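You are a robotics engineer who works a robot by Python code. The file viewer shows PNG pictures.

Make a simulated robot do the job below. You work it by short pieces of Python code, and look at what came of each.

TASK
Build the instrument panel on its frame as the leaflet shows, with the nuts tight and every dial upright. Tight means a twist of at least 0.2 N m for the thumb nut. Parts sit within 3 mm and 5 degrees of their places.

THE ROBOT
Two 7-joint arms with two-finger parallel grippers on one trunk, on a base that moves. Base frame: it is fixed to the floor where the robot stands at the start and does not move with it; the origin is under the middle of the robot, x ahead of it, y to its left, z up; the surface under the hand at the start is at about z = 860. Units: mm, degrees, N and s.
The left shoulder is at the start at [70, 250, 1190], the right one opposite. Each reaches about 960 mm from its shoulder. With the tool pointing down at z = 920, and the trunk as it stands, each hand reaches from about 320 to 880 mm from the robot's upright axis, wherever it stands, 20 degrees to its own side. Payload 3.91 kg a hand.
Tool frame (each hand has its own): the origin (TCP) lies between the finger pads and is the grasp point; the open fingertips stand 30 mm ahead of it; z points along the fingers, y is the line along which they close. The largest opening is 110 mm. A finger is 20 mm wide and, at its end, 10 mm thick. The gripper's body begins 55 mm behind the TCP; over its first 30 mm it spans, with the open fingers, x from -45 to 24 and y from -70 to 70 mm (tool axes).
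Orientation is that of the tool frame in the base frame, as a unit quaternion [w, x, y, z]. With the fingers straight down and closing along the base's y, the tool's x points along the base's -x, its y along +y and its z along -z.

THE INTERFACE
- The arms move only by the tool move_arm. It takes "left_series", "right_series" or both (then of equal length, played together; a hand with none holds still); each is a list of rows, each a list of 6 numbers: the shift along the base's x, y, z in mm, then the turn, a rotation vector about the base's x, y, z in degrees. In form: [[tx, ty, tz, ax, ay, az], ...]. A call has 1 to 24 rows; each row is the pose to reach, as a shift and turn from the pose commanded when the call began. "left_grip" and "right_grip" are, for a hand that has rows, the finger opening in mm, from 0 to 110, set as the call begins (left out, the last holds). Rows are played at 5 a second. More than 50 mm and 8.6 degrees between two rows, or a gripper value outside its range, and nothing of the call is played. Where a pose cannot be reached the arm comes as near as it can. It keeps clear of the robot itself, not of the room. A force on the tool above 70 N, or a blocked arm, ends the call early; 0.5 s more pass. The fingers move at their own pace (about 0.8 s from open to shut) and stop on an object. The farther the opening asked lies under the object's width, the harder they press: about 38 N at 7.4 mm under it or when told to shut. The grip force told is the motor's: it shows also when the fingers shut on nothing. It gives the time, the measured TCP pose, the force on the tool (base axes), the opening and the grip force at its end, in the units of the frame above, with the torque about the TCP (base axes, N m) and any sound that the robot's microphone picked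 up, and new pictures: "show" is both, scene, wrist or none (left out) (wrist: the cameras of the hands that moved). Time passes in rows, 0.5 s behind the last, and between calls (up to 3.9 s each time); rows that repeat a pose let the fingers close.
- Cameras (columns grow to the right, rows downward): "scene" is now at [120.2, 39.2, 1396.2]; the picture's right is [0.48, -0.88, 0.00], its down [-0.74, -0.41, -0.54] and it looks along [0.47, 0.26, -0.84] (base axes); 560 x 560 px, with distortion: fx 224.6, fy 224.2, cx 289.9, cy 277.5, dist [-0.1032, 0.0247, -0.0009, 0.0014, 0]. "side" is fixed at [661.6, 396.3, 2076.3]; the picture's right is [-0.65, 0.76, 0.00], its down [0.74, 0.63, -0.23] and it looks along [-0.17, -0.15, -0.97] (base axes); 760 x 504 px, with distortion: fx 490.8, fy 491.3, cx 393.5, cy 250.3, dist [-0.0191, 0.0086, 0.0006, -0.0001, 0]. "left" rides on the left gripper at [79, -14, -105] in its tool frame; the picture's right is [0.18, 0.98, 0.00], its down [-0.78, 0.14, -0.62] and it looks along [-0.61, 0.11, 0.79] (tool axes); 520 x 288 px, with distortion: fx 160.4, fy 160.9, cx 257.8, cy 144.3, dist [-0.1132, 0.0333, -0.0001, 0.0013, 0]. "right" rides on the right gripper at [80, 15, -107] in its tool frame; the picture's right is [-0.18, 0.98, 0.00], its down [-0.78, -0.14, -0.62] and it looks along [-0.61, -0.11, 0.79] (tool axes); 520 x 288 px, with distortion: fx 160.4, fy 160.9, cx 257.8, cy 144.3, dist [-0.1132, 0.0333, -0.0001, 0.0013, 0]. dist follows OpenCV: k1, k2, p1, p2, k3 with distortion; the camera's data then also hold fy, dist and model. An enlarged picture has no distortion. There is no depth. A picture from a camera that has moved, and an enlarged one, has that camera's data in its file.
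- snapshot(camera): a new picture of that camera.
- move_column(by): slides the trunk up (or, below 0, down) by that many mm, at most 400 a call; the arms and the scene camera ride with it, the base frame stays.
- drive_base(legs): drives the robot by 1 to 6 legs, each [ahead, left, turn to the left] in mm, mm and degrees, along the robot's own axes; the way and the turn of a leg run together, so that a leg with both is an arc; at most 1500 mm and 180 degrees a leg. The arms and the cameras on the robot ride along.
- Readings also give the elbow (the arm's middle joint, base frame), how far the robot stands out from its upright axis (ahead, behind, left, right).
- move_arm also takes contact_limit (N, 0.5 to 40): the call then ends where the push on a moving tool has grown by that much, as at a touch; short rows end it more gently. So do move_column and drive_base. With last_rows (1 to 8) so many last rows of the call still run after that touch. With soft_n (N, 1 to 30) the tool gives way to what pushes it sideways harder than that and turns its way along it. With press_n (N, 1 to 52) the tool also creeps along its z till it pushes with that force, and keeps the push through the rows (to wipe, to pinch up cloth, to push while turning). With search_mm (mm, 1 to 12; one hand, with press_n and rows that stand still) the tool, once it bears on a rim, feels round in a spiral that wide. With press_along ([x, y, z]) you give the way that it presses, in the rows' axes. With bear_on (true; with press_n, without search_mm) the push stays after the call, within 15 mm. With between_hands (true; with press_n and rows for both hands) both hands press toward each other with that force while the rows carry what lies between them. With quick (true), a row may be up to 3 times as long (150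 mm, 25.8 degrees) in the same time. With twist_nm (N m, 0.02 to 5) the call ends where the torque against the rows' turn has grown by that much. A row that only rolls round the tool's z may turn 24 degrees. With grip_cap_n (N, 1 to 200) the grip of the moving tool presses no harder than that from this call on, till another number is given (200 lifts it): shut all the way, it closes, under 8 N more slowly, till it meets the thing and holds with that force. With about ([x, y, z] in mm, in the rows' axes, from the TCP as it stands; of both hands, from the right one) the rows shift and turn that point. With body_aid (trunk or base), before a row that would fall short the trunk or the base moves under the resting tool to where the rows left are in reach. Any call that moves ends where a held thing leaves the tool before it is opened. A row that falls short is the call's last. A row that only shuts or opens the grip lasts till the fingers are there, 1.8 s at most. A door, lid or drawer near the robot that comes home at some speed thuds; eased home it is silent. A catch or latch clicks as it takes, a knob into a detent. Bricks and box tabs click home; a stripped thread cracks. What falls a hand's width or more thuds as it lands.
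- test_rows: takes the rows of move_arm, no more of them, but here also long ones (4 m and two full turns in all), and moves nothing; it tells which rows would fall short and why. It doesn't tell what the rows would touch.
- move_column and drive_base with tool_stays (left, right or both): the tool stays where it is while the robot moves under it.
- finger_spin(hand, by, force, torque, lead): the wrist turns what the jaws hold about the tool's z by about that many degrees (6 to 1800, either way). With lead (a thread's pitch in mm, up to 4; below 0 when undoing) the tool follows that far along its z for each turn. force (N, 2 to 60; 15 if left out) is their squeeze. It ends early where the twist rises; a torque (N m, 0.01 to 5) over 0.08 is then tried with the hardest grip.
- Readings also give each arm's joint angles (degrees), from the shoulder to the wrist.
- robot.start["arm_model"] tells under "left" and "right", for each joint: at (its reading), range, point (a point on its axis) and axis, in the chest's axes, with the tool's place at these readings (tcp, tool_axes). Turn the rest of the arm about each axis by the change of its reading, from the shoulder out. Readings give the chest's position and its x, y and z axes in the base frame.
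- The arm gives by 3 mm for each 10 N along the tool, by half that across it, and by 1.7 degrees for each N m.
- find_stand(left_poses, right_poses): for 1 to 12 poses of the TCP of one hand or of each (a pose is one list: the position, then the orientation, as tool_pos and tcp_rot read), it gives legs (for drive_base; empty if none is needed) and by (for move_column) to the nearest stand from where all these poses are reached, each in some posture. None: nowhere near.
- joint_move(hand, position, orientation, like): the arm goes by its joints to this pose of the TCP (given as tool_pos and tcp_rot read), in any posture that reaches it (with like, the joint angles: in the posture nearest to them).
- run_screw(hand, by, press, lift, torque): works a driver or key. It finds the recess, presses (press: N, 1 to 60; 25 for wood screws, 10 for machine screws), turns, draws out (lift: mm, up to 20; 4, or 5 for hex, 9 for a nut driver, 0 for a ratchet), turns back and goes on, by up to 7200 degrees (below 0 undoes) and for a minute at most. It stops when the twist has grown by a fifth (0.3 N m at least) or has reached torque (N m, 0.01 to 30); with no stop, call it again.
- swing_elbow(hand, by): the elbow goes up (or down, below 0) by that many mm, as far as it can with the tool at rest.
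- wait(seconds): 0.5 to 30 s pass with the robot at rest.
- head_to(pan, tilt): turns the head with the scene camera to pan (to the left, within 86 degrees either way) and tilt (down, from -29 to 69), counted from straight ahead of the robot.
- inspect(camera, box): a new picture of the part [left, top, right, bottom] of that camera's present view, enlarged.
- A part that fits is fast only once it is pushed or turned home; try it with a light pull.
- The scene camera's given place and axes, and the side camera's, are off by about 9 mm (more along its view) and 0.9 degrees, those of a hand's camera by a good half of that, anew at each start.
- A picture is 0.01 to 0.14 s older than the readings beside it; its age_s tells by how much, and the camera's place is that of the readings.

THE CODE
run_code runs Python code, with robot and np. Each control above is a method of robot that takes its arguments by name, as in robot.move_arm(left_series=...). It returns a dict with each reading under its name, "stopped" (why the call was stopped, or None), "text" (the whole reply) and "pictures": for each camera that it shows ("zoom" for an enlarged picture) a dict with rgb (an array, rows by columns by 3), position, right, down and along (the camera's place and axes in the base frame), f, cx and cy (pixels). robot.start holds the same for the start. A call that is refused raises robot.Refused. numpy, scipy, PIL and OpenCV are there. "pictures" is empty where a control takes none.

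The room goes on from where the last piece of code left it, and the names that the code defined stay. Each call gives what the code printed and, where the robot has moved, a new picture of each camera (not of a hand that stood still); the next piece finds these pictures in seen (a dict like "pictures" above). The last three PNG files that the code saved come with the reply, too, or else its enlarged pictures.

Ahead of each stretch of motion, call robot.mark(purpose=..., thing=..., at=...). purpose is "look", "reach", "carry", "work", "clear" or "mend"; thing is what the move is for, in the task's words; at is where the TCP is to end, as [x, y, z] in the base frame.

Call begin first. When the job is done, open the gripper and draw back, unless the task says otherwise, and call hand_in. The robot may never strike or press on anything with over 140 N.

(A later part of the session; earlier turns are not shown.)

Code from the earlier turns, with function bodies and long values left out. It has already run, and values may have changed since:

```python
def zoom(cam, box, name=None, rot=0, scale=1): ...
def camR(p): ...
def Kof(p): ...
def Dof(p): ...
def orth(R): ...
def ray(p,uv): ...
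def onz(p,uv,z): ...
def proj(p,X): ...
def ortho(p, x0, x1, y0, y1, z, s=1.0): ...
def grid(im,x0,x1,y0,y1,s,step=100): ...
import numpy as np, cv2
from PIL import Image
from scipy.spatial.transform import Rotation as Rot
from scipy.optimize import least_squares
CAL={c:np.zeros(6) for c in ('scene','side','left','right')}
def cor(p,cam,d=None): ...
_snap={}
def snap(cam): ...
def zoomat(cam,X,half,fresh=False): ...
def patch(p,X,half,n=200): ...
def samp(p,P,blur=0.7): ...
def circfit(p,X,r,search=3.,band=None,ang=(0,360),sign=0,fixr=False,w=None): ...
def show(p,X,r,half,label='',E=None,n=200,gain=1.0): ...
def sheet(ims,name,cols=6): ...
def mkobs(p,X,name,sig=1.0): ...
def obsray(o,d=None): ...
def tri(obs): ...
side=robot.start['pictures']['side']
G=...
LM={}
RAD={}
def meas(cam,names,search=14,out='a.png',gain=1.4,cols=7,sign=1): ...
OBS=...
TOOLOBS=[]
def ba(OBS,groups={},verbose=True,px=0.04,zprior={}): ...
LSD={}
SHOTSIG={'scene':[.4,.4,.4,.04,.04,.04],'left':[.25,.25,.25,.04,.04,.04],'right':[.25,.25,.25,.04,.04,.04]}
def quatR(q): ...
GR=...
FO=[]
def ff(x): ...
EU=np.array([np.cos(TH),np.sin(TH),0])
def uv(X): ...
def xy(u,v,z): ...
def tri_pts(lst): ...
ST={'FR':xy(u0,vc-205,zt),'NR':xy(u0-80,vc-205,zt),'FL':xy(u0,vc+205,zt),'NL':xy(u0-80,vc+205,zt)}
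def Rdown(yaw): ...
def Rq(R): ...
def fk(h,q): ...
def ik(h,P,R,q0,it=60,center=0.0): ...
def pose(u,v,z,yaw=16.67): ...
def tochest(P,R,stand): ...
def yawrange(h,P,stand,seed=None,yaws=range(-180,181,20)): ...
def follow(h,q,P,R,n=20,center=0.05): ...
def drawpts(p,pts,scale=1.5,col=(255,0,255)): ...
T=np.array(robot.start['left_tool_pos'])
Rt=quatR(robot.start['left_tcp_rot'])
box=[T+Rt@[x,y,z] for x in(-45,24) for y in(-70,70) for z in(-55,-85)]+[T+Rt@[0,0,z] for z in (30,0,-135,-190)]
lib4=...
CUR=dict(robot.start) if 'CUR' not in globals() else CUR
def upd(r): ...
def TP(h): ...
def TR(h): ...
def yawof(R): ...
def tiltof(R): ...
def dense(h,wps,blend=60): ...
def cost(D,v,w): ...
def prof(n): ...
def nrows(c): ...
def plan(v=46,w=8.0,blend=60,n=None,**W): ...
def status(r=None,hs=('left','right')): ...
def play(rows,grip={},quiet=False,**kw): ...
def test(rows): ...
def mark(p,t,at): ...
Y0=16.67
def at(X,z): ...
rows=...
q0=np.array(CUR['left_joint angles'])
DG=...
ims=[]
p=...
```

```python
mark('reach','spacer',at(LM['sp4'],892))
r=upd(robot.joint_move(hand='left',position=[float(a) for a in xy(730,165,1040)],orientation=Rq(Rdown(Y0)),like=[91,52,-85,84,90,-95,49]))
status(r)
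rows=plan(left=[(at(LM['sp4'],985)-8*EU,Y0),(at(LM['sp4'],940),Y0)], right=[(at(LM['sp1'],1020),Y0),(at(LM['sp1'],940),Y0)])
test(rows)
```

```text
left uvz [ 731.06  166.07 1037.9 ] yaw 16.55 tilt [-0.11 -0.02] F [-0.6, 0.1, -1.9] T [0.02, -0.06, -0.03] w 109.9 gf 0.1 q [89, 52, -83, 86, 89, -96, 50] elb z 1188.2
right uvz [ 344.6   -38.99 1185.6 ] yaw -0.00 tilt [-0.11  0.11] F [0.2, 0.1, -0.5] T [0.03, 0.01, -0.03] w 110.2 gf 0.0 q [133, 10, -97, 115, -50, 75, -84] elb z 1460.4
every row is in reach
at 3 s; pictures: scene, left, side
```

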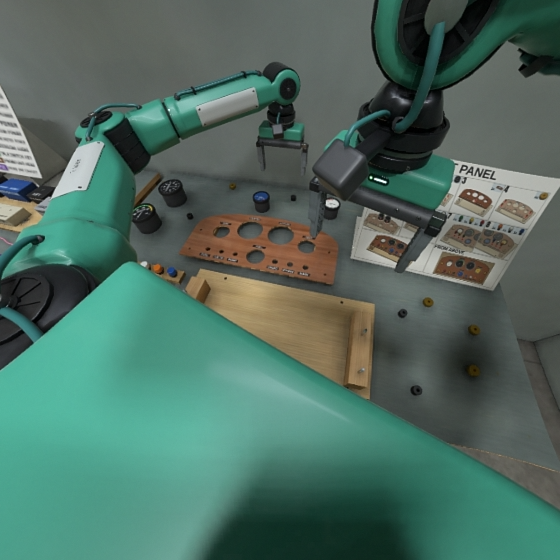

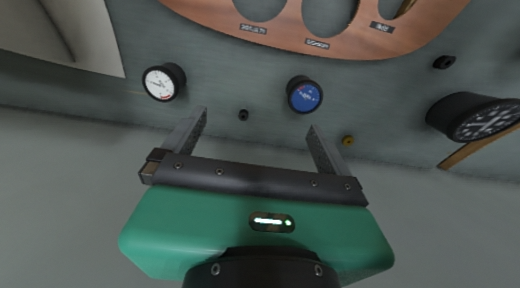

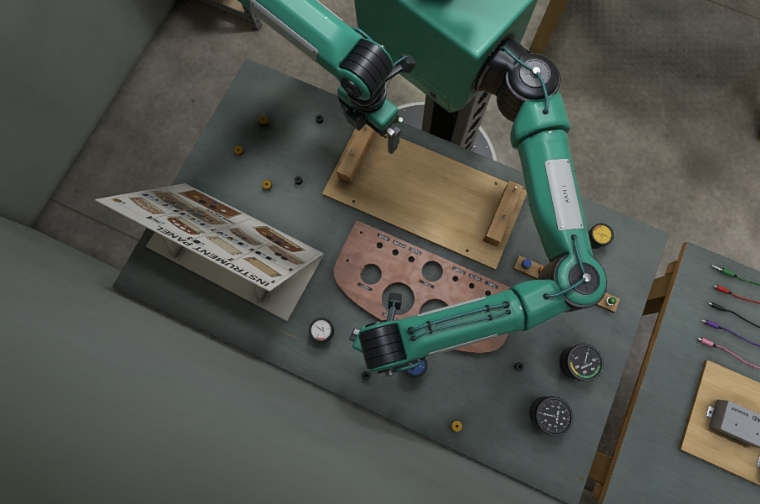

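```python
M=meas('left',['sp4','n4','sp3','pFL','pFR'],5,'a.png')
for k,o in M.items(): print(k,(o['X']-LM[k]).round(2),round(o['r'],2),round(o['res'],2))
Mkeep=M
r=play(rows,grip={'left':42,'right':42})
M1=meas('left',['sp4','n4'],5,'b.png'); M2=meas('right',['sp1','n1','n2','n3','scrFR','pNR','pFR','pB3'],5,'c.png')
for M in (M1,M2):
    for k,o in M.items(): print(k,(o['X']-LM[k]).round(2),round(o['r'],2),round(o['res'],2))
```

```text
sp4 [-3.24 -1.01  0.  ] 3.58 0.07
n4 [-1.64 -5.19  0.  ] 3.24 0.04
sp3 [ 1.68 -3.99  0.  ] 3.5 0.04
left joints allow a turn about the tool's z of: [210.0, -130.0] | right joints allow a turn about the tool's z of: [290.0, -60.0]
left uvz [800.56 145.78 941.6 ] yaw 16.55 tilt [0. 0.] F [1.4, -0.3, -0.2] T [-0.02, -0.02, 0.01] w 42.1 gf 0.1 q [83, 42, -86, 68, 85, -87, 42] elb z 1155.8
right uvz [ 420.1  -229.56  942.3 ] yaw 16.80 tilt [0.21 0.15] F [0.1, 0.3, -0.6] T [0.0, 0.02, 0.0] w 42.3 gf 0.0 q [109, 29, -121, 119, -85, 63, -112] elb z 1303.0
sp4 [ 1.69 -0.67  0.  ] 3.65 0.04
n4 [ 2.33 -2.86  0.  ] 3.32 0.03
sp1 [-0.26 -1.4   0.  ] 3.64 0.04
n1 [4.91 5.03 0.  ] 3.32 0.18
n2 [ 0.12 -2.58  0.  ] 3.36 0.03
n3 [-0.73 -2.36  0.  ] 3.36 0.03
scrFR [-0.31 -0.53  0.  ] 4.09 0.04
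pNR [ 0.05 -0.24  0.  ] 3.53 0.03
pFR [ 0.45 -0.03  0.  ] 3.5 0.04
pB3 [0.11 0.34 0.  ] 8.33 0.01
at 6 s; pictures: scene, right, left, side, a.png, b.png, c.png
```

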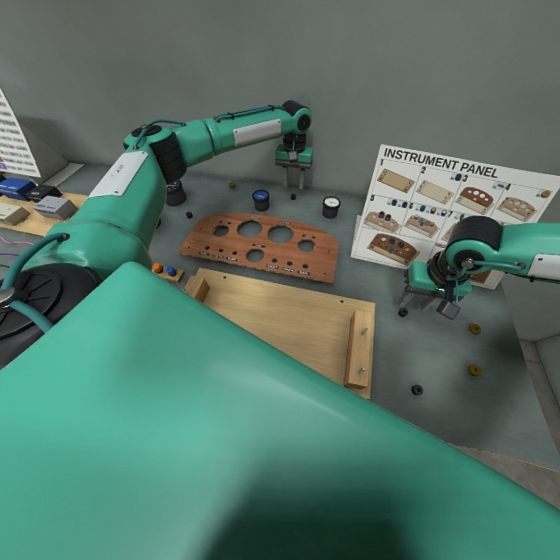

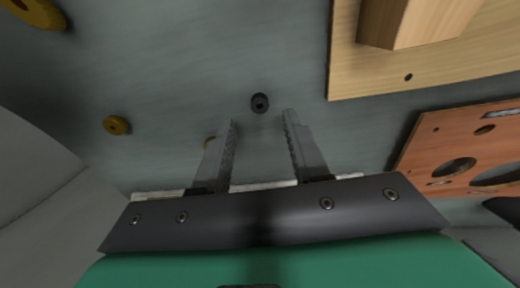

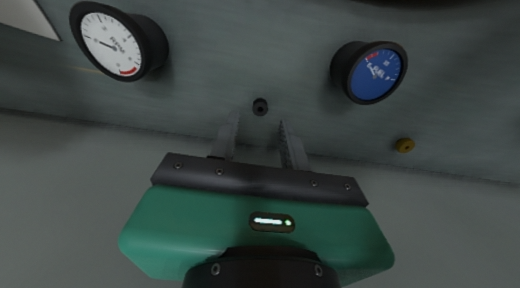

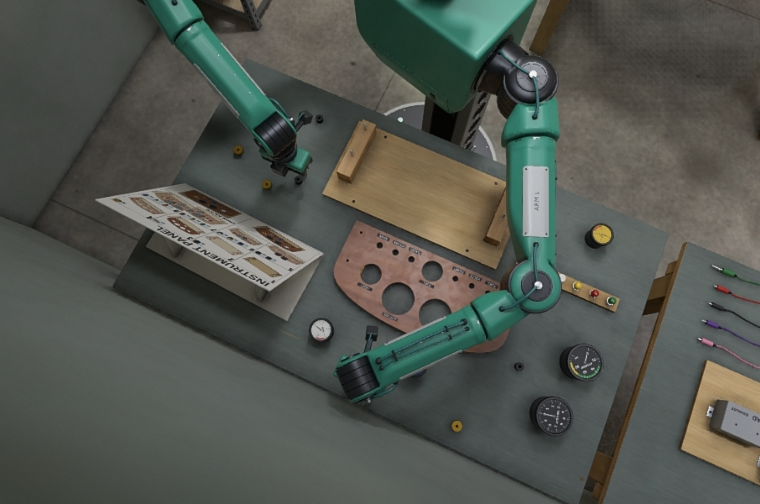

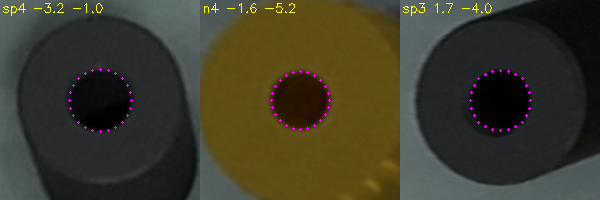

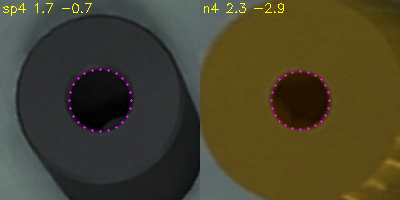

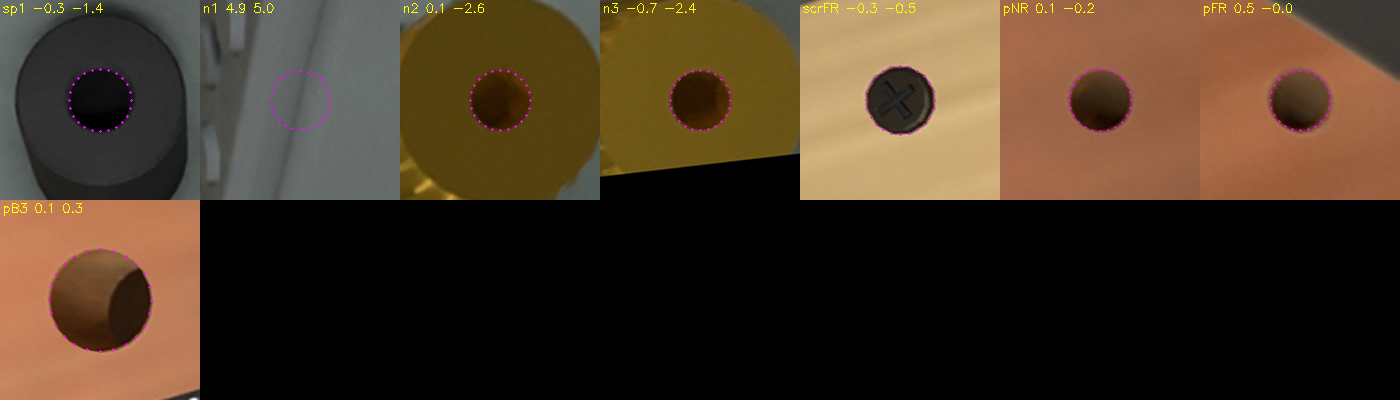

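```python
r=robot.snapshot(camera='left'); print(r.keys()); print(r['text']); print({k:v for k,v in r['pictures']['left'].items() if k!='rgb'})
print(M1['sp4']['pos'],M2['sp1']['pos'],Mkeep['sp4']['pos'])
print(open('now.json').read()[:1500])
_snap.clear()
M1b=meas('left',['sp4','n4'],5,'b.png'); M2b=meas('right',['sp1','n2','n3','scrFR','pNR','pFR','pB3'],5,'c.png')
for M in (M1b,M2b):
    for k,o in M.items(): print(k,(o['X']-LM[k]).round(2),round(o['r'],2),round(o['res'],2),o['pos'])
```

```text
dict_keys(['stopped', 'text', 'taken', 'pictures'])
taken
{'position': array([ 654. ,  331.8, 1047.2]), 'right': array([-0.4529,  0.8916,  0.0001]), 'down': array([0.7024, 0.3567, 0.6159]), 'along': array([ 0.549 ,  0.279 , -0.7878]), 'f': 160.4, 'cx': 257.8, 'cy': 144.3, 'fy': 160.9, 'dist': array([-0.1132,  0.0333, -0.0001,  0.0013,  0.    ]), 'model': 'radial', 'age_s': 0.093}
[ 654.   331.8 1047.2] [ 388.5 -110.2 1050.4] [ 581.2  332.5 1143. ]
{"scene": "pics/221_scene", "right": "pics/221_right", "left": "pics/221_left", "side": "pics/221_side"}
sp4 [ 1.69 -0.66  0.  ] 3.65 0.04 [ 654.   331.8 1047.2]
n4 [ 2.32 -2.85  0.  ] 3.32 0.04 [ 654.   331.8 1047.2]
sp1 [-0.26 -1.4   0.  ] 3.65 0.04 [ 388.5 -110.2 1050.4]
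n2 [ 0.14 -2.59  0.  ] 3.37 0.03 [ 388.5 -110.2 1050.4]
n3 [-0.74 -2.35  0.  ] 3.37 0.04 [ 388.5 -110.2 1050.4]
scrFR [-0.31 -0.54  0.  ] 4.09 0.04 [ 388.5 -110.2 1050.4]
pNR [ 0.06 -0.25  0.  ] 3.53 0.03 [ 388.5 -110.2 1050.4]
pFR [ 0.44 -0.05  0.  ] 3.49 0.06 [ 388.5 -110.2 1050.4]
pB3 [0.11 0.34 0.  ] 8.33 0.04 [ 388.5 -110.2 1050.4]
at 6 s; pictures: b.png, c.png
```

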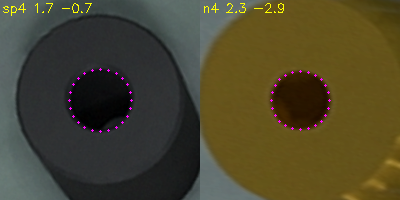

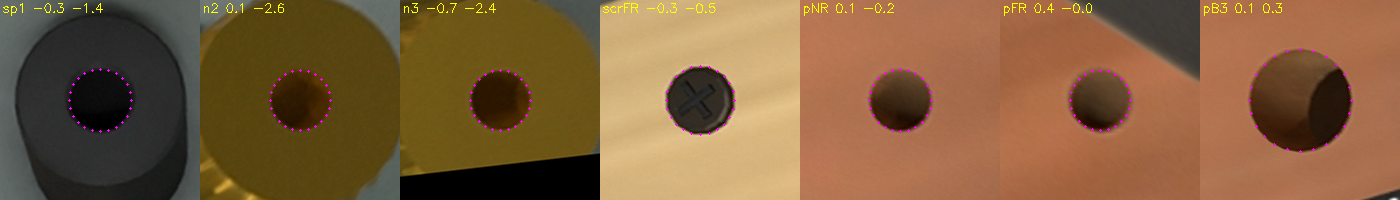

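```python
r=upd(robot.wait(seconds=0.5)); status(r); print(CUR['clock'],CUR['chest position'],CUR['chest axes'],CUR['robot x, y, heading'])
M1b=meas('left',['sp4','n4'],5,'b.png'); M2b=meas('right',['sp1','n2','n3','scrFR','pNR','pFR','pB3'],5,'c.png')
for M in (M1b,M2b):
    for k,o in M.items(): print(k,(o['X']-LM[k]).round(2),round(o['r'],2),round(o['res'],2),o['pos'])
```

```text
left uvz [799.46 145.59 943.2 ] yaw 16.55 tilt [0. 0.] F [-0.3, -0.4, 0.1] T [-0.02, -0.02, 0.02] w 42.1 gf 0.1 q [83, 42, -86, 67, 86, -87, 41] elb z 1157.2
right uvz [ 420.2  -229.59  942.3 ] yaw 16.80 tilt [0.21 0.15] F [0.8, -0.3, -0.3] T [0.0, 0.01, 0.0] w 42.3 gf 0.2 q [109, 29, -121, 119, -85, 63, -112] elb z 1303.0
7.0 [4.9, 0.3, 1190.3] [[1.0, 0.0, -0.0043], [0.0, 1.0, -0.0007], [0.0043, 0.0007, 1.0]] [0.5, -1.5, -0.0]
sp4 [1.79 0.24 0.  ] 3.67 0.04 [ 653.9  333.2 1048.5]
n4 [ 2.61 -0.97  0.  ] 3.33 0.03 [ 653.9  333.2 1048.5]
sp1 [ 0.22 -1.33  0.  ] 3.64 0.04 [ 388.7 -110.2 1050.5]
n2 [ 0.55 -2.39  0.  ] 3.37 0.03 [ 388.7 -110.2 1050.5]
n3 [-0.23 -2.16  0.  ] 3.35 0.03 [ 388.7 -110.2 1050.5]
scrFR [ 0.23 -0.57  0.  ] 4.09 0.04 [ 388.7 -110.2 1050.5]
pNR [ 0.48 -0.43  0.  ] 3.53 0.03 [ 388.7 -110.2 1050.5]
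pFR [ 0.93 -0.18  0.  ] 3.5 0.04 [ 388.7 -110.2 1050.5]
pB3 [0.64 0.21 0.  ] 8.31 0.01 [ 388.7 -110.2 1050.5]
at 7 s; pictures: scene, side, b.png, c.png
```

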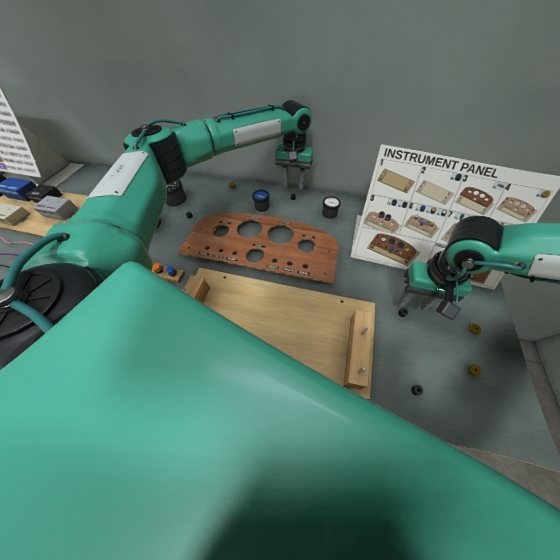

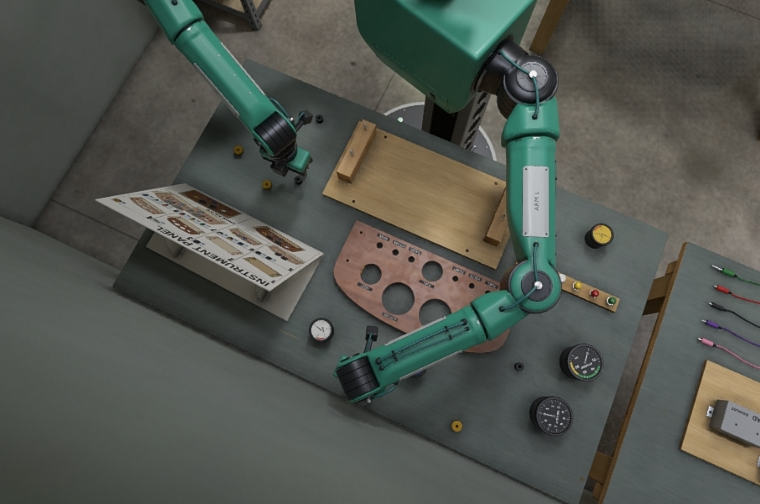

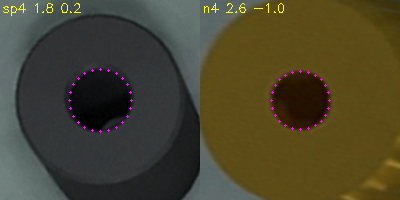

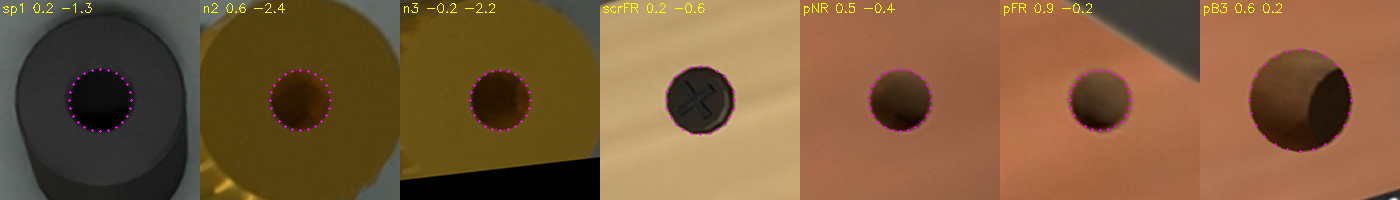

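```python
lib5=r'''
MP={'left':np.array([79.0,-14.3,-105.2]),'right':np.array([80.2,14.5,-107.3])}
def _mr(s):
    a=np.radians(10.26)*s; t=np.radians(37.95)
    rad=np.array([np.cos(a),np.sin(a),0]); rt=np.array([-np.sin(a),np.cos(a),0]); z=np.array([0,0,1.])
    return np.array([rt,-np.cos(t)*rad-np.sin(t)*z,-np.sin(t)*rad+np.cos(t)*z])
MR={'left':_mr(-1),'right':_mr(1)}
def toolfrom(h,pos,R):
    Rt=R.T@MR[h]; return pos-Rt@MP[h],Rt
def hp(h):
    if h not in _snap: snap(h)
    p=_snap[h]; return toolfrom(h,np.array(p['position'],float),orth(camR(p)))
def TP(h): return hp(h)[0]
def TR(h): return hp(h)[1]
DIFF=[]
_status=status
def status(r=None,hs=('left','right')):
    _status(r,hs)
    for h in hs: DIFF.append((h,TR(h).T@(np.array(CUR[h+'_tool_pos'])-TP(h))))
def prof(n):
    k=np.arange(n)+0.5; r=min(2.5,n/2.); r2=min(3.5,n/2.+.5)
    return np.minimum(1,np.minimum((k+0.3)/r,((n-k)/r2)**1.3))
def settle(t=0.5): return upd(robot.wait(seconds=t))
'''
open('lib5.py','w').write(lib5); exec(lib5)
print(MR)
TOOLOBS.clear()
for h,s,sx,(pos,R),T,Rt,n in FO:
    TOOLOBS.append((h,MR[h]@(np.array([sx*9.6,s*55,30])-MP[h]),n,0.4))
OBS+=list(M1b.values())+list(M2b.values())
ba(OBS,GR)
for k in G: print(k,uv(LM[k]).round(2),LSD[k].round(1))
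status()
```

```text
{'left': array([[ 0.17811529,  0.98400963,  0.        ],
       [-0.77593855,  0.14045241, -0.61497357],
       [-0.60513991,  0.1095362 ,  0.78854772]]), 'right': array([[-0.17811529,  0.98400963,  0.        ],
       [-0.77593855, -0.14045241, -0.61497357],
       [-0.60513991, -0.1095362 ,  0.78854772]])}
scene [ 2.66  0.61 14.84  0.39 -0.7  -1.19] +- [0.56 0.54 0.59 0.05 0.05 0.05] med res 0.28
side [  2.     2.64 -13.99  -0.16  -0.05  -0.67] +- [1.15 1.21 0.65 0.05 0.05 0.04] med res 0.52
left [ -2.32   3.03 -12.12   0.42   0.27  -0.41] +- [0.23 0.29 0.39 0.06 0.05 0.04] med res 0.85
right [-1.47 -3.47 19.57 -0.47  0.36  0.13] +- [0.2  0.21 0.37 0.05 0.04 0.04] med res 0.5
outliers []
shot max [0.41 0.25 0.98 0.02 0.04 0.04]
scrFL [417.37 250.76 869.63] [0.3 0.3 0.4]
scrFR [417.91 -69.7  869.66] [0.3 0.2 0.4]
scrNL [217.19 250.35 869.65] [0.4 0.3 0.4]
pNL [487.22 396.21 878.77] [0.3 0.3 0.4]
pFL [567.3  396.3  878.69] [0.3 0.3 0.4]
pNR [487.9  -14.54 878.75] [0.3 0.2 0.4]
pFR [568.07 -14.43 878.86] [0.3 0.2 0.4]
pL1 [498.31 339.09 878.77] [0.3 0.3 0.4]
pL2 [498.4  295.03 878.79] [0.3 0.3 0.4]
pL3 [498.49 250.99 878.8 ] [0.3 0.2 0.4]
pB1 [498.75 130.69 878.63] [0.3 0.2 0.4]
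pB2 [498.74  86.69 878.75] [0.3 0.2 0.4]
pB3 [498.8   42.55 878.81] [0.3 0.2 0.4]
pRPM [574.47 328.33 878.76] [0.3 0.3 0.4]
pAIR [602.74 241.2  878.76] [0.3 0.3 0.4]
pALT [602.85 140.88 878.76] [0.3 0.2 0.4]
pHEAT [575.    53.66 878.76] [0.3 0.2 0.4]
pFUEL [504.6  190.78 878.76] [0.3 0.2 0.4]
sp1 [ 423.92 -228.88  872.32] [0.3 0.3 0.4]
sp2 [ 241.95 -257.3   872.36] [0.4 0.3 0.4]
sp3 [631.04 476.88 872.31] [0.4 0.4 0.4]
sp4 [803.31 146.92 872.33] [0.3 0.3 0.4]
n1 [ 470.56 -297.63  873.7 ] [0.4 0.3 0.4]
n2 [ 415.65 -412.96  873.75] [0.4 0.4 0.4]
n3 [ 309.99 -392.39  873.75] [0.4 0.4 0.4]
n4 [819.44 390.93 873.75] [0.4 0.4 0.4]
left uvz [801.02 145.66 943.28] yaw 16.53 tilt [-0.04 -0.01] F [-0.3, -0.4, 0.1] T [-0.02, -0.02, 0.02] w 42.1 gf 0.1 q [83, 42, -86, 67, 86, -87, 41] elb z 1157.2
right uvz [ 420.98 -230.95  943.14] yaw 16.81 tilt [0.22 0.07] F [0.8, -0.3, -0.3] T [0.0, 0.01, 0.0] w 42.3 gf 0.2 q [109, 29, -121, 119, -85, 63, -112] elb z 1303.0
at 7 s; pictures: none, as the robot has not moved
```

```python
mark('reach','spacers',at(LM['sp4'],893))
r=play(plan(v=22,left=[(at(LM['sp4'],893),Y0)],right=[(at(LM['sp1'],893),Y0)]))
def grip(g,**kw):
    a={}
    for h,w in g.items(): a[h+'_series']=[[0]*6]; a[h+'_grip']=w
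    r=upd(robot.move_arm(**a,**kw)); status(r,list(g)); return r
r=grip({'left':14,'right':14})
def handview(h,half=22,z=20,name=None,scale=2):
    p=zoomat(h,TP(h)+TR(h)@[0,0,z],half)
    if name: Image.fromarray(cv2.resize(np.clip(p['rgb']*1.4,0,255).astype(np.uint8),None,fx=scale,fy=scale,interpolation=cv2.INTER_CUBIC)).save(name)
    return p
handview('left',name='a.png'); handview('right',name='b.png')
```

```text
left joints allow a turn about the tool's z of: [210.0, -130.0] | right joints allow a turn about the tool's z of: [280.0, -60.0]
left uvz [802.97 146.39 891.  ] yaw 16.69 tilt [-0.06 -0.03] F [0.5, -0.2, -0.8] T [0.01, 0.0, 0.0] w 42.1 gf 0.0 q [79, 41, -86, 65, 84, -83, 40] elb z 1128.2
right uvz [ 423.16 -226.23  894.3 ] yaw 16.38 tilt [-0.39  0.03] F [0.2, 0.1, -0.1] T [0.04, -0.01, 0.02] w 42.3 gf 0.1 q [104, 26, -124, 117, -91, 60, -110] elb z 1269.1
left joints allow a turn about the tool's z of: [210.0, -130.0] | right joints allow a turn about the tool's z of: [280.0, -60.0]
left uvz [803.49 146.96 893.6 ] yaw 17.10 tilt [-0.07  0.13] F [-0.2, -0.5, -0.5] T [-0.04, 0.0, 0.03] w 18.0 gf 18.8 q [79, 41, -86, 65, 84, -83, 41] elb z 1128.2
right uvz [ 424.72 -225.25  893.77] yaw 16.41 tilt [-0.16 -0.35] F [0.3, 0.6, -0.8] T [-0.02, -0.01, 0.02] w 18.9 gf 23.2 q [104, 26, -124, 117, -91, 60, -109] elb z 1271.5
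at 10 s; pictures: scene, right, left, side, a.png, b.png
```

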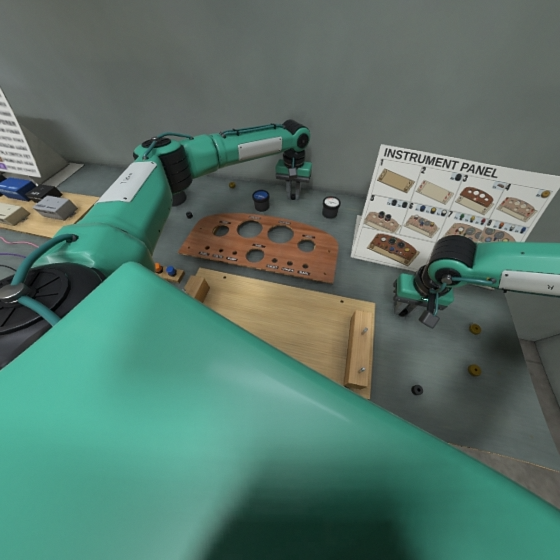

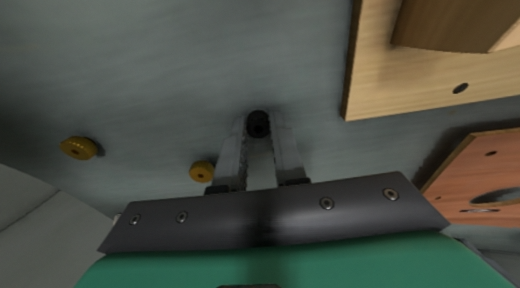

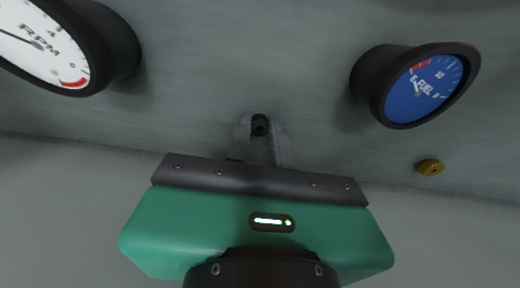

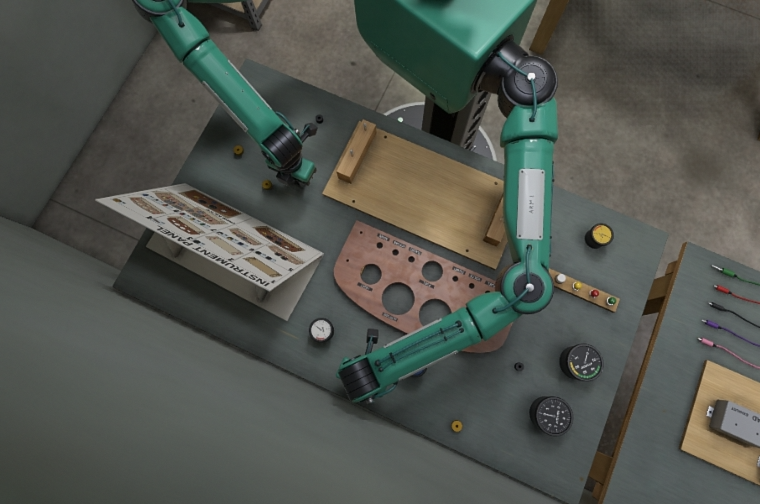

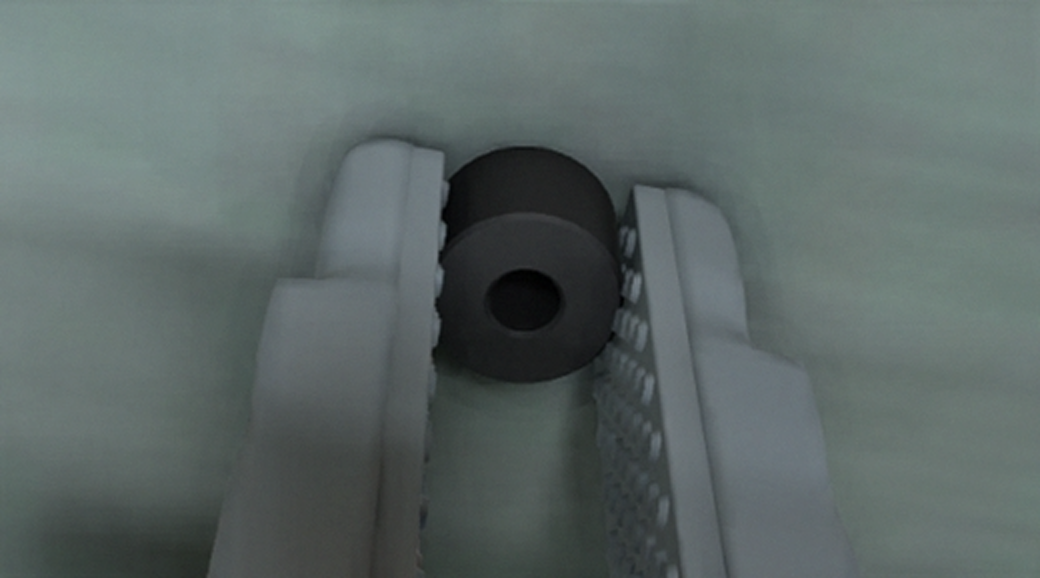

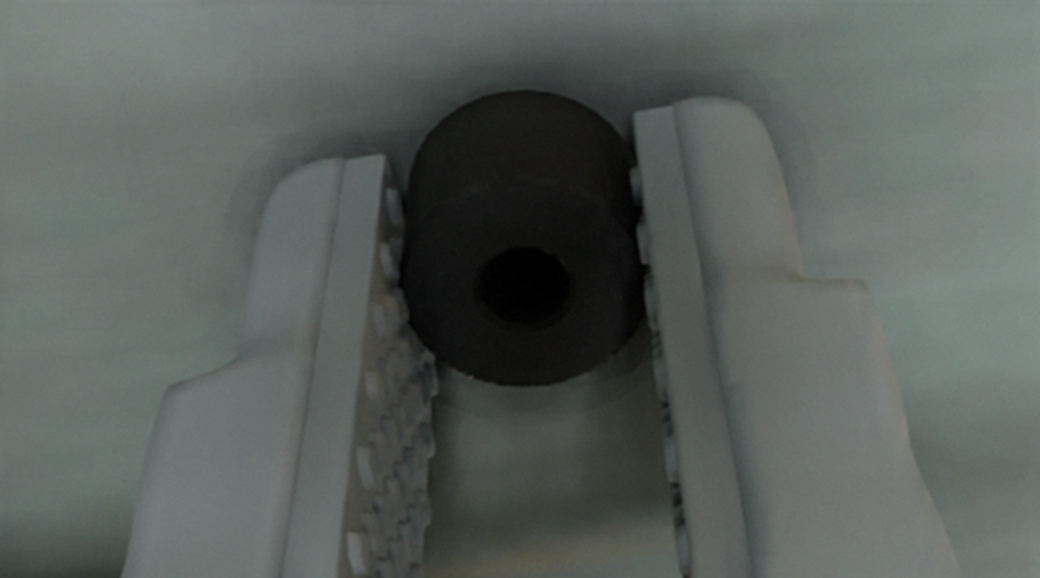

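```python
lib6=r'''
def pnp(h,obs,sp=1.5,sr=0.3,px=0.08):
    """true tool pose from marks seen by a hand camera"""
    obs=list(obs); pos,R=obs[0]['pos'],obs[0]['R']; d0=CAL[h]
    L=np.array([LM[o['name']] for o in obs]); N=np.array([o['n'] for o in obs])
    def cam(x):
        R2=R@Rot.from_rotvec(np.radians(x[3:])).as_matrix().T
        return pos+x[:3],R2
    def rep(x):
        p2,R2=cam(x); c=Rot.from_rotvec(np.radians(d0[3:])).inv().apply((L-p2)@R2.T-d0[:3])
        return ((c[:,:2]/c[:,2:]-N)*160/px)
    s=least_squares(lambda x:np.r_[rep(x).ravel(),x[:3]/sp,x[3:]/sr],np.zeros(6),loss='soft_l1',f_scale=2)
    return toolfrom(h,*cam(s.x))+(s.x,np.linalg.norm(rep(s.x),axis=1)*px)
'''
open('lib6.py','w').write(lib6); exec(lib6)
M=meas('right',['n1','n2','scrFR','pNR','pFR','pB3'],7,'c.png')
for k,o in M.items(): print(k,(o['X']-LM[k]).round(2),round(o['r'],2),round(o['res'],2))
P,R,x,e=pnp('right',M.values()); print('pnp',uv(P).round(2),yawof(R),tiltof(R),x.round(2),e.round(2))
print('cam',uv(TP('right')).round(2),'read',uv(np.array(CUR['right_tool_pos'])).round(2),yawof(quatR(CUR['right_tcp_rot'])),tiltof(quatR(CUR['right_tcp_rot'])))
Mg=M
P,R,x,e=pnp('right',M2b.values()); print('pnp prev',uv(P).round(2),yawof(R),tiltof(R),x.round(2),e.round(2))
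print(DIFF)
```

```text
n1 [-0.38  1.43  0.  ] 3.39 0.01
n2 [-0.49  0.93  0.  ] 3.39 0.03
scrFR [-1.34  2.05  0.  ] 4.14 0.05
pNR [-1.21  2.25  0.  ] 3.55 0.03
pFR [-1.08  2.32  0.  ] 3.52 0.03
pnp [ 425.38 -227.09  893.34] 16.34212435353793 [-0.13747266 -0.39751889] [ 1.06 -1.52 -0.5   0.03 -0.05 -0.07] [0.14 0.05 0.08 0.07 0.02]
cam [ 424.72 -225.25  893.77] read [ 425.   -226.12  893.  ] 16.325458700652035 [-0.19429448 -0.25936687]
pnp prev [ 421.43 -230.52  942.26] 16.847269238192528 [0.23491035 0.08422185] [ 0.34  0.45 -0.86  0.02  0.01  0.04] [0.02 0.02 0.   0.01 0.02 0.01 0.03]
[('left', array([ 1.56190914, -0.07383626,  0.08270679])), ('right', array([0.77134522, 1.36402664, 0.84113465])), ('left', array([ 1.80014846,  0.34998206, -1.89607487])), ('right', array([-1.52108936,  0.12036836,  1.79417834])), ('left', array([ 2.03906674, -0.28757717,  0.60225309])), ('right', array([-0.28106368, -0.86077299,  0.77744928]))]
at 10 s; pictures: c.png
```

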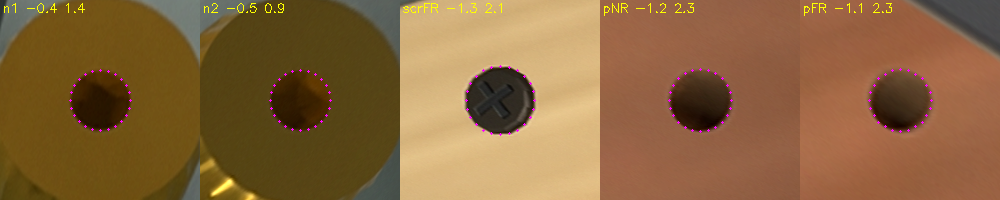

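```python
SHOTSIG.update({'scene':[.8,.8,.8,.08,.08,.08],'left':[.8,.8,.8,.08,.08,.08],'right':[.8,.8,.8,.08,.08,.08]})
OBS+=list(Mg.values())
HELD={'left':893.3-872.3,'right':893.3-872.3}
mark('carry','spacers',xy(321.3,295.5,1010))
rows=plan(left=[(at(LM['sp4'],975)-5*EU,Y0),(np.array([470,205,1030.]),0)],right=[(at(LM['sp1'],975),Y0),(np.array([470,-205,1030.]),0)],blend=45)
print(len(rows['left'])); test(rows)
r=play(rows)
def drive_to(u,v,hd=Y0):
    x,y,h=CUR['robot x, y, heading']; d=xy(u,v,0)[:2]-[x,y]; ph=np.radians(hd-h); a=np.radians(h)+ph/2
    leg=np.array([[np.cos(a),np.sin(a)],[-np.sin(a),np.cos(a)]])@d/np.sinc(ph/2/np.pi)
    r=upd(robot.drive_base(legs=[[round(float(leg[0]),1),round(float(leg[1]),1),round(float(hd-h),2)]]))
    x,y,h=CUR['robot x, y, heading']; print('base uv',uv(np.array([x,y,0]))[:2].round(1),h); return r
if not r['stopped']:
    r=drive_to(-140,91); status(r)
```

```text
12
every row is in reach
left joints allow a turn about the tool's z of: [240.0, -100.0] | right joints allow a turn about the tool's z of: [290.0, -60.0]
left uvz [ 507.73   63.6  1027.9 ] yaw -0.15 tilt [ 0.37 -0.22] F [0.5, 0.8, -0.1] T [0.02, -0.01, 0.01] w 18.0 gf 18.9 q [89, 52, -84, 124, 92, -95, 72] elb z 1188.0
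right uvz [ 390.8  -333.06 1030.71] yaw 0.08 tilt [0.28 0.37] F [1.1, -0.7, 0.2] T [-0.02, 0.01, 0.0] w 18.9 gf 22.7 q [121, 47, -121, 124, -76, 72, -111] elb z 1328.8
base uv [-137.   90.] 17.0
left uvz [ 332.08  298.26 1029.51] yaw 16.63 tilt [ 0.1  -0.36] F [0.4, 0.6, -0.1] T [-0.03, 0.01, 0.02] w 18.0 gf 18.8 q [89, 52, -83, 124, 92, -95, 72] elb z 1185.7
right uvz [ 332.15 -115.57 1031.4 ] yaw 16.81 tilt [0.09 0.23] F [0.9, -0.5, 0.1] T [-0.02, -0.02, 0.01] w 18.9 gf 22.4 q [121, 47, -121, 124, -76, 72, -111] elb z 1326.8
at 15 s; pictures: scene, right, left, side
```

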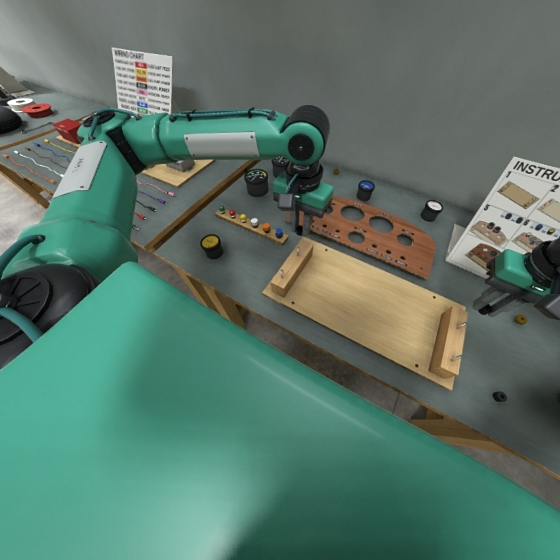

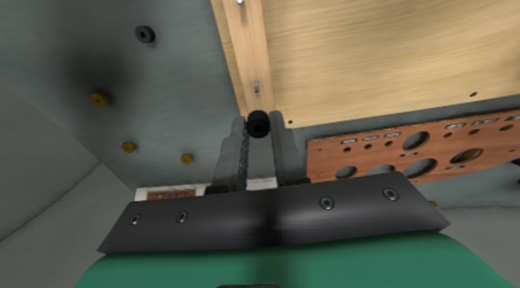

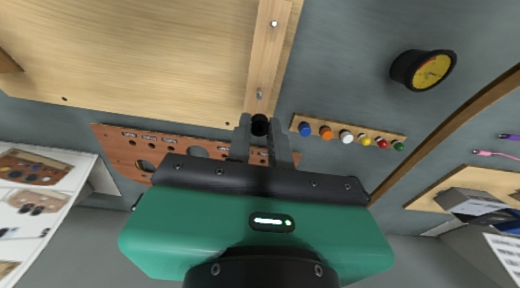

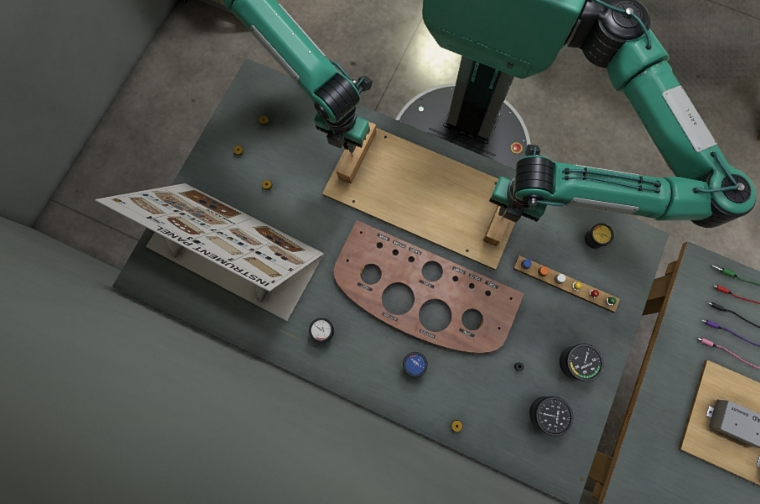

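```python
r=settle(); status(r)
for k,X in ST.items(): LM['s'+k]=at(X,952.5); RAD['s'+k]=2.1
LM['scrNR']=LM['scrNL']+LM['scrFR']-LM['scrFL']; RAD['scrNR']=4.07
small=['scrFL','scrFR','scrNL','scrNR','pNL','pFL','pNR','pFR','pL1','pL2','pL3','pB1','pB2','pB3','sp2','sp3','n1','n2','n3','n4']
Msc=meas('scene',small,5,'a.png'); Ml=meas('left',small,5,'b.png'); Mr=meas('right',small,5,'c.png')
```

```text
left uvz [ 334.18  296.9  1027.51] yaw 16.49 tilt [ 0.13 -0.26] F [-0.2, -0.1, 0.1] T [0.02, 0.03, 0.0] w 18.0 gf 18.1 q [89, 52, -84, 124, 92, -95, 72] elb z 1183.4
right uvz [ 334.   -114.95 1030.47] yaw 16.85 tilt [0.22 0.33] F [-0.4, 0.0, 0.0] T [-0.01, 0.01, 0.04] w 18.9 gf 22.3 q [121, 47, -121, 124, -76, 72, -111] elb z 1326.8
at 15 s; pictures: scene, side, a.png, b.png, c.png
```

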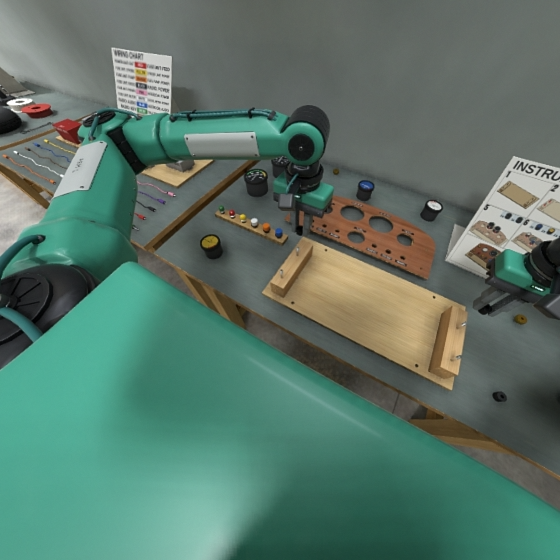

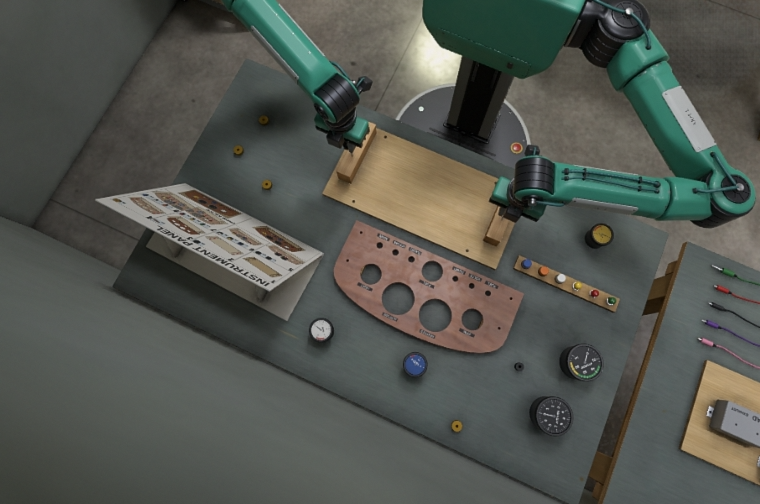

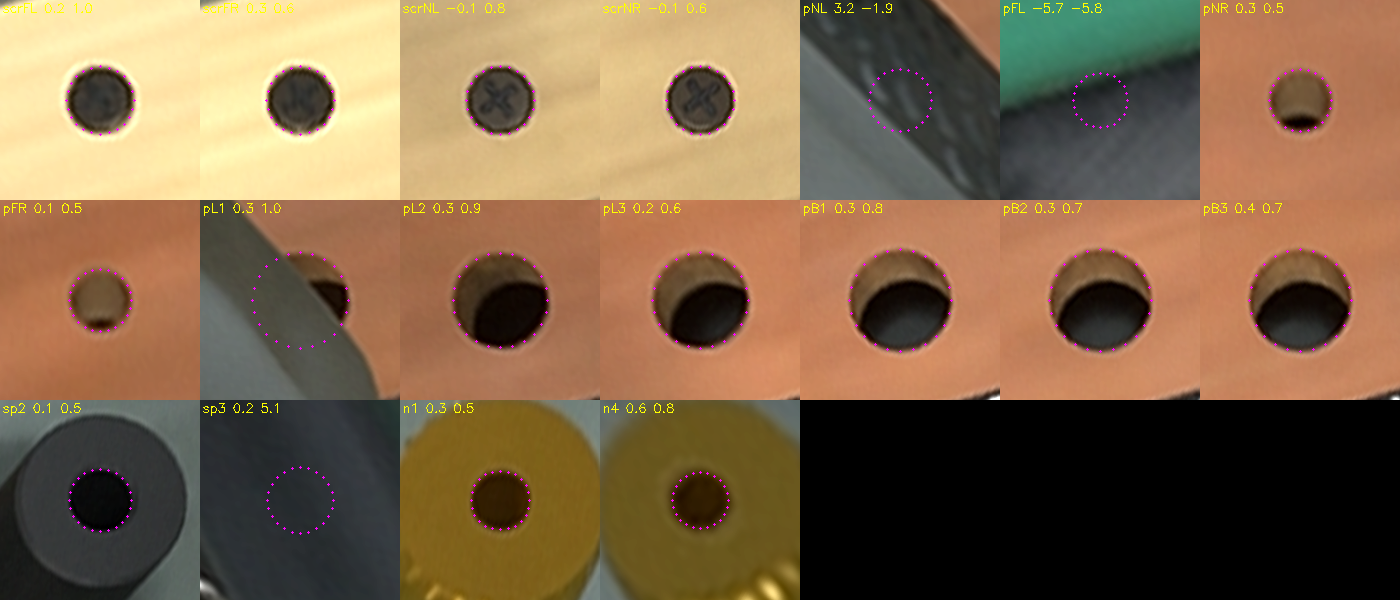

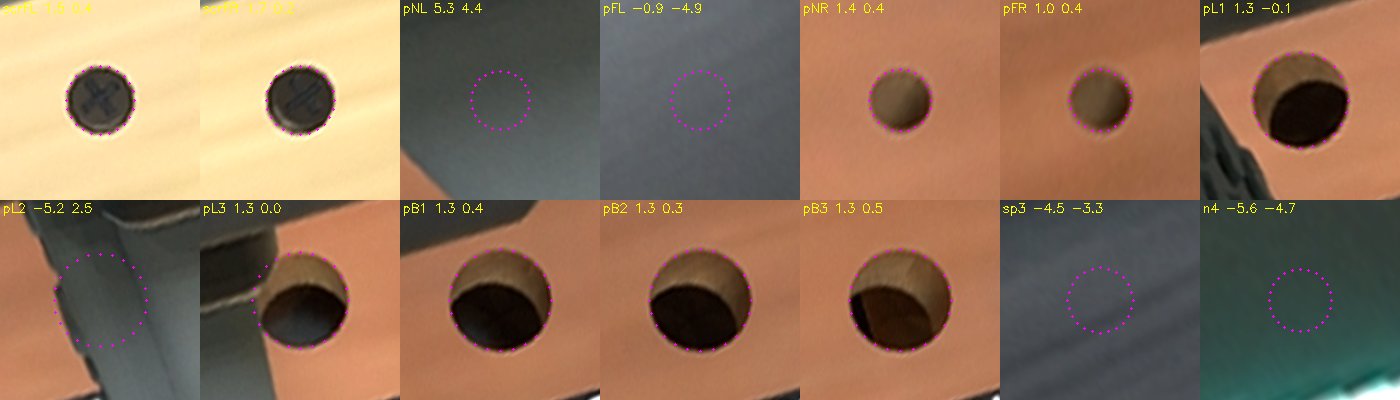

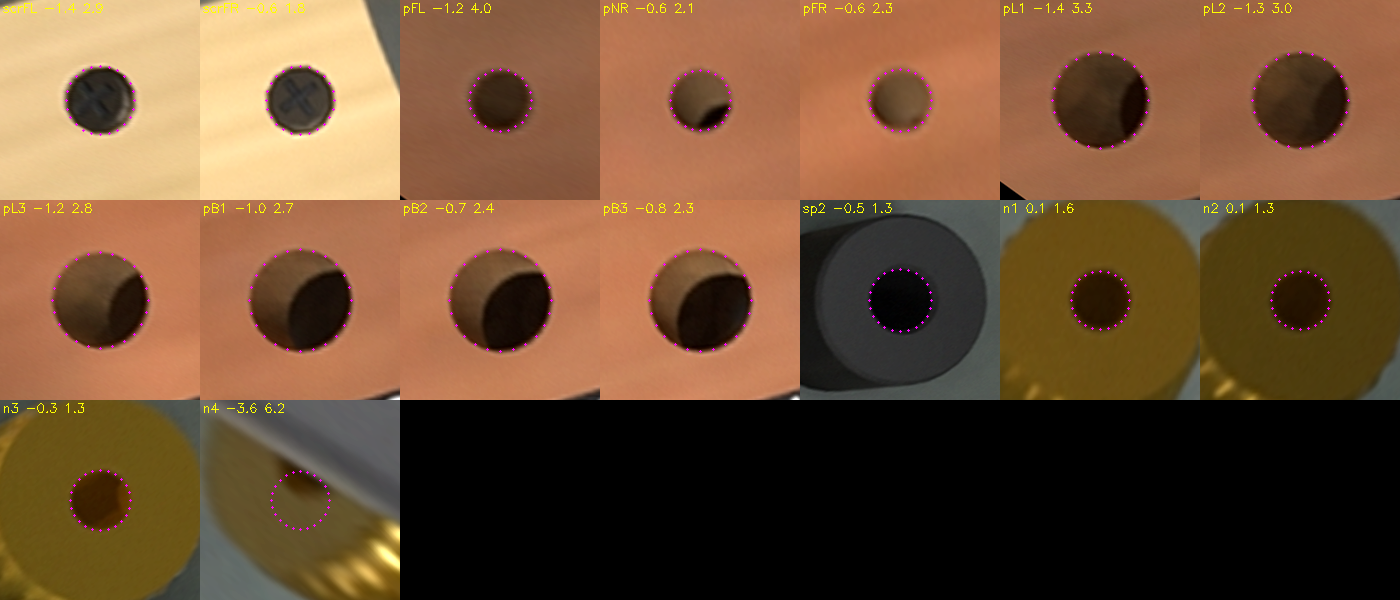

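```python
OBS+=[o for k,o in Msc.items() if k not in('pNL','pFL','pL1','sp3')]+[o for k,o in Ml.items() if k not in('pNL','pFL','pL2','pL3','sp3','n4')]+[o for k,o in Mr.items() if k not in('n4',)]
def studfit(cam,names,search=3,out=None,ims=None):
    R={}; ims=[] if ims is None else ims
    for k in names:
        p=zoomat(cam,LM[k],10)
        if p is None: continue
        X,r2,res,E=circfit(p,LM[k],2.1,search=search,band=0.45,sign=0)
        R[k]=mkobs(p,X,k); R[k].update(X=X,r=r2,res=res)
        ims.append(show(p,X,r2,6,'%s %s r%.2f %.1f %.1f'%(cam,k,r2,*(X-LM[k])[:2]),gain=1.2,n=230))
    if out: sheet(ims,out,6)
    return R
SN=['sFL','sNL','sFR','sNR']; ims=[]
SM={c:studfit(c,SN,3,ims=ims) for c in ('scene','side','left','right')}
sheet(ims,'a.png',6)
```

```text
at 15 s; pictures: a.png
```

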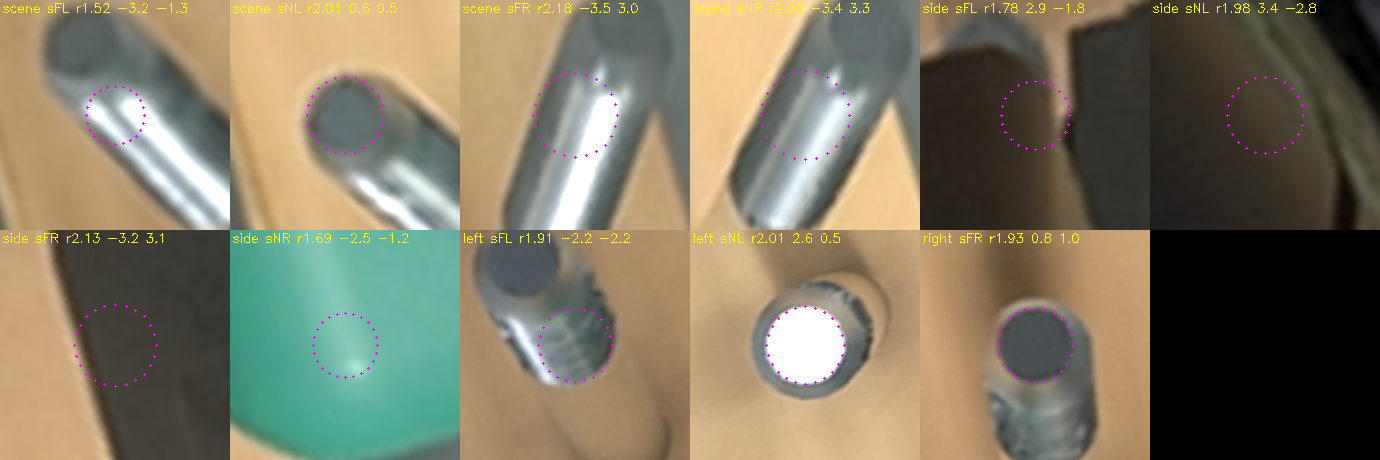

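```python
lib7=r'''
def discfit(p,X,r=1.9,search=3.):
    X=np.array(X,float).copy()
    th=np.radians(np.arange(0,360,10)); U=np.c_[np.cos(th),np.sin(th),0*th]
    IN=np.vstack([U[::2]*(r-0.4),U[::4]*(r-1.0),[[0,0,0]]])
    for s,st in ((search,0.2),(0.3,0.05)):
        g=np.arange(-s,s+1e-6,st); Gd=np.array([[a,b,0] for a in g for b in g])
        a=samp(p,X+Gd[:,None]+IN[None],0.5); b=samp(p,X+Gd[:,None]+U[None]*(r+0.4),0.5)
        m=a.mean(1,keepdims=True); sd=np.linalg.norm(a-m,axis=-1).mean(1)
        sc=np.sqrt(np.linalg.norm(b-m,axis=-1)).mean(1)**2/(sd+3)
        X=X+Gd[sc.argmax()]
    X2,r2,res,E=circfit(p,X,r,search=0,band=0.35,sign=0)
    if np.linalg.norm(X2-X)<0.3 and abs(r2-r)<0.2: return X2,r2,res
    return X,r,9.
def studfit(cam,names,search=3,out=None,ims=None):
    R={}; ims=[] if ims is None else ims
    for k in names:
        p=zoomat(cam,LM[k],10)
        if p is None: continue
        X,r2,res=discfit(p,LM[k],1.92,search)
        R[k]=mkobs(p,X,k); R[k].update(X=X,r=r2,res=res)
        ims.append(show(p,X,r2,6,'%s %s r%.2f %.1f %.1f'%(cam,k,r2,*(X-LM[k])[:2]),gain=1.2,n=230))
    if out: sheet(ims,out,6)
    return R
'''
open('lib7.py','w').write(lib7); exec(lib7)
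ims=[]
SM={c:studfit(c,SN,3,ims=ims) for c in ('scene','left','right')}
sheet(ims,'a.png',4)
```

```text
at 15 s; pictures: a.png
```

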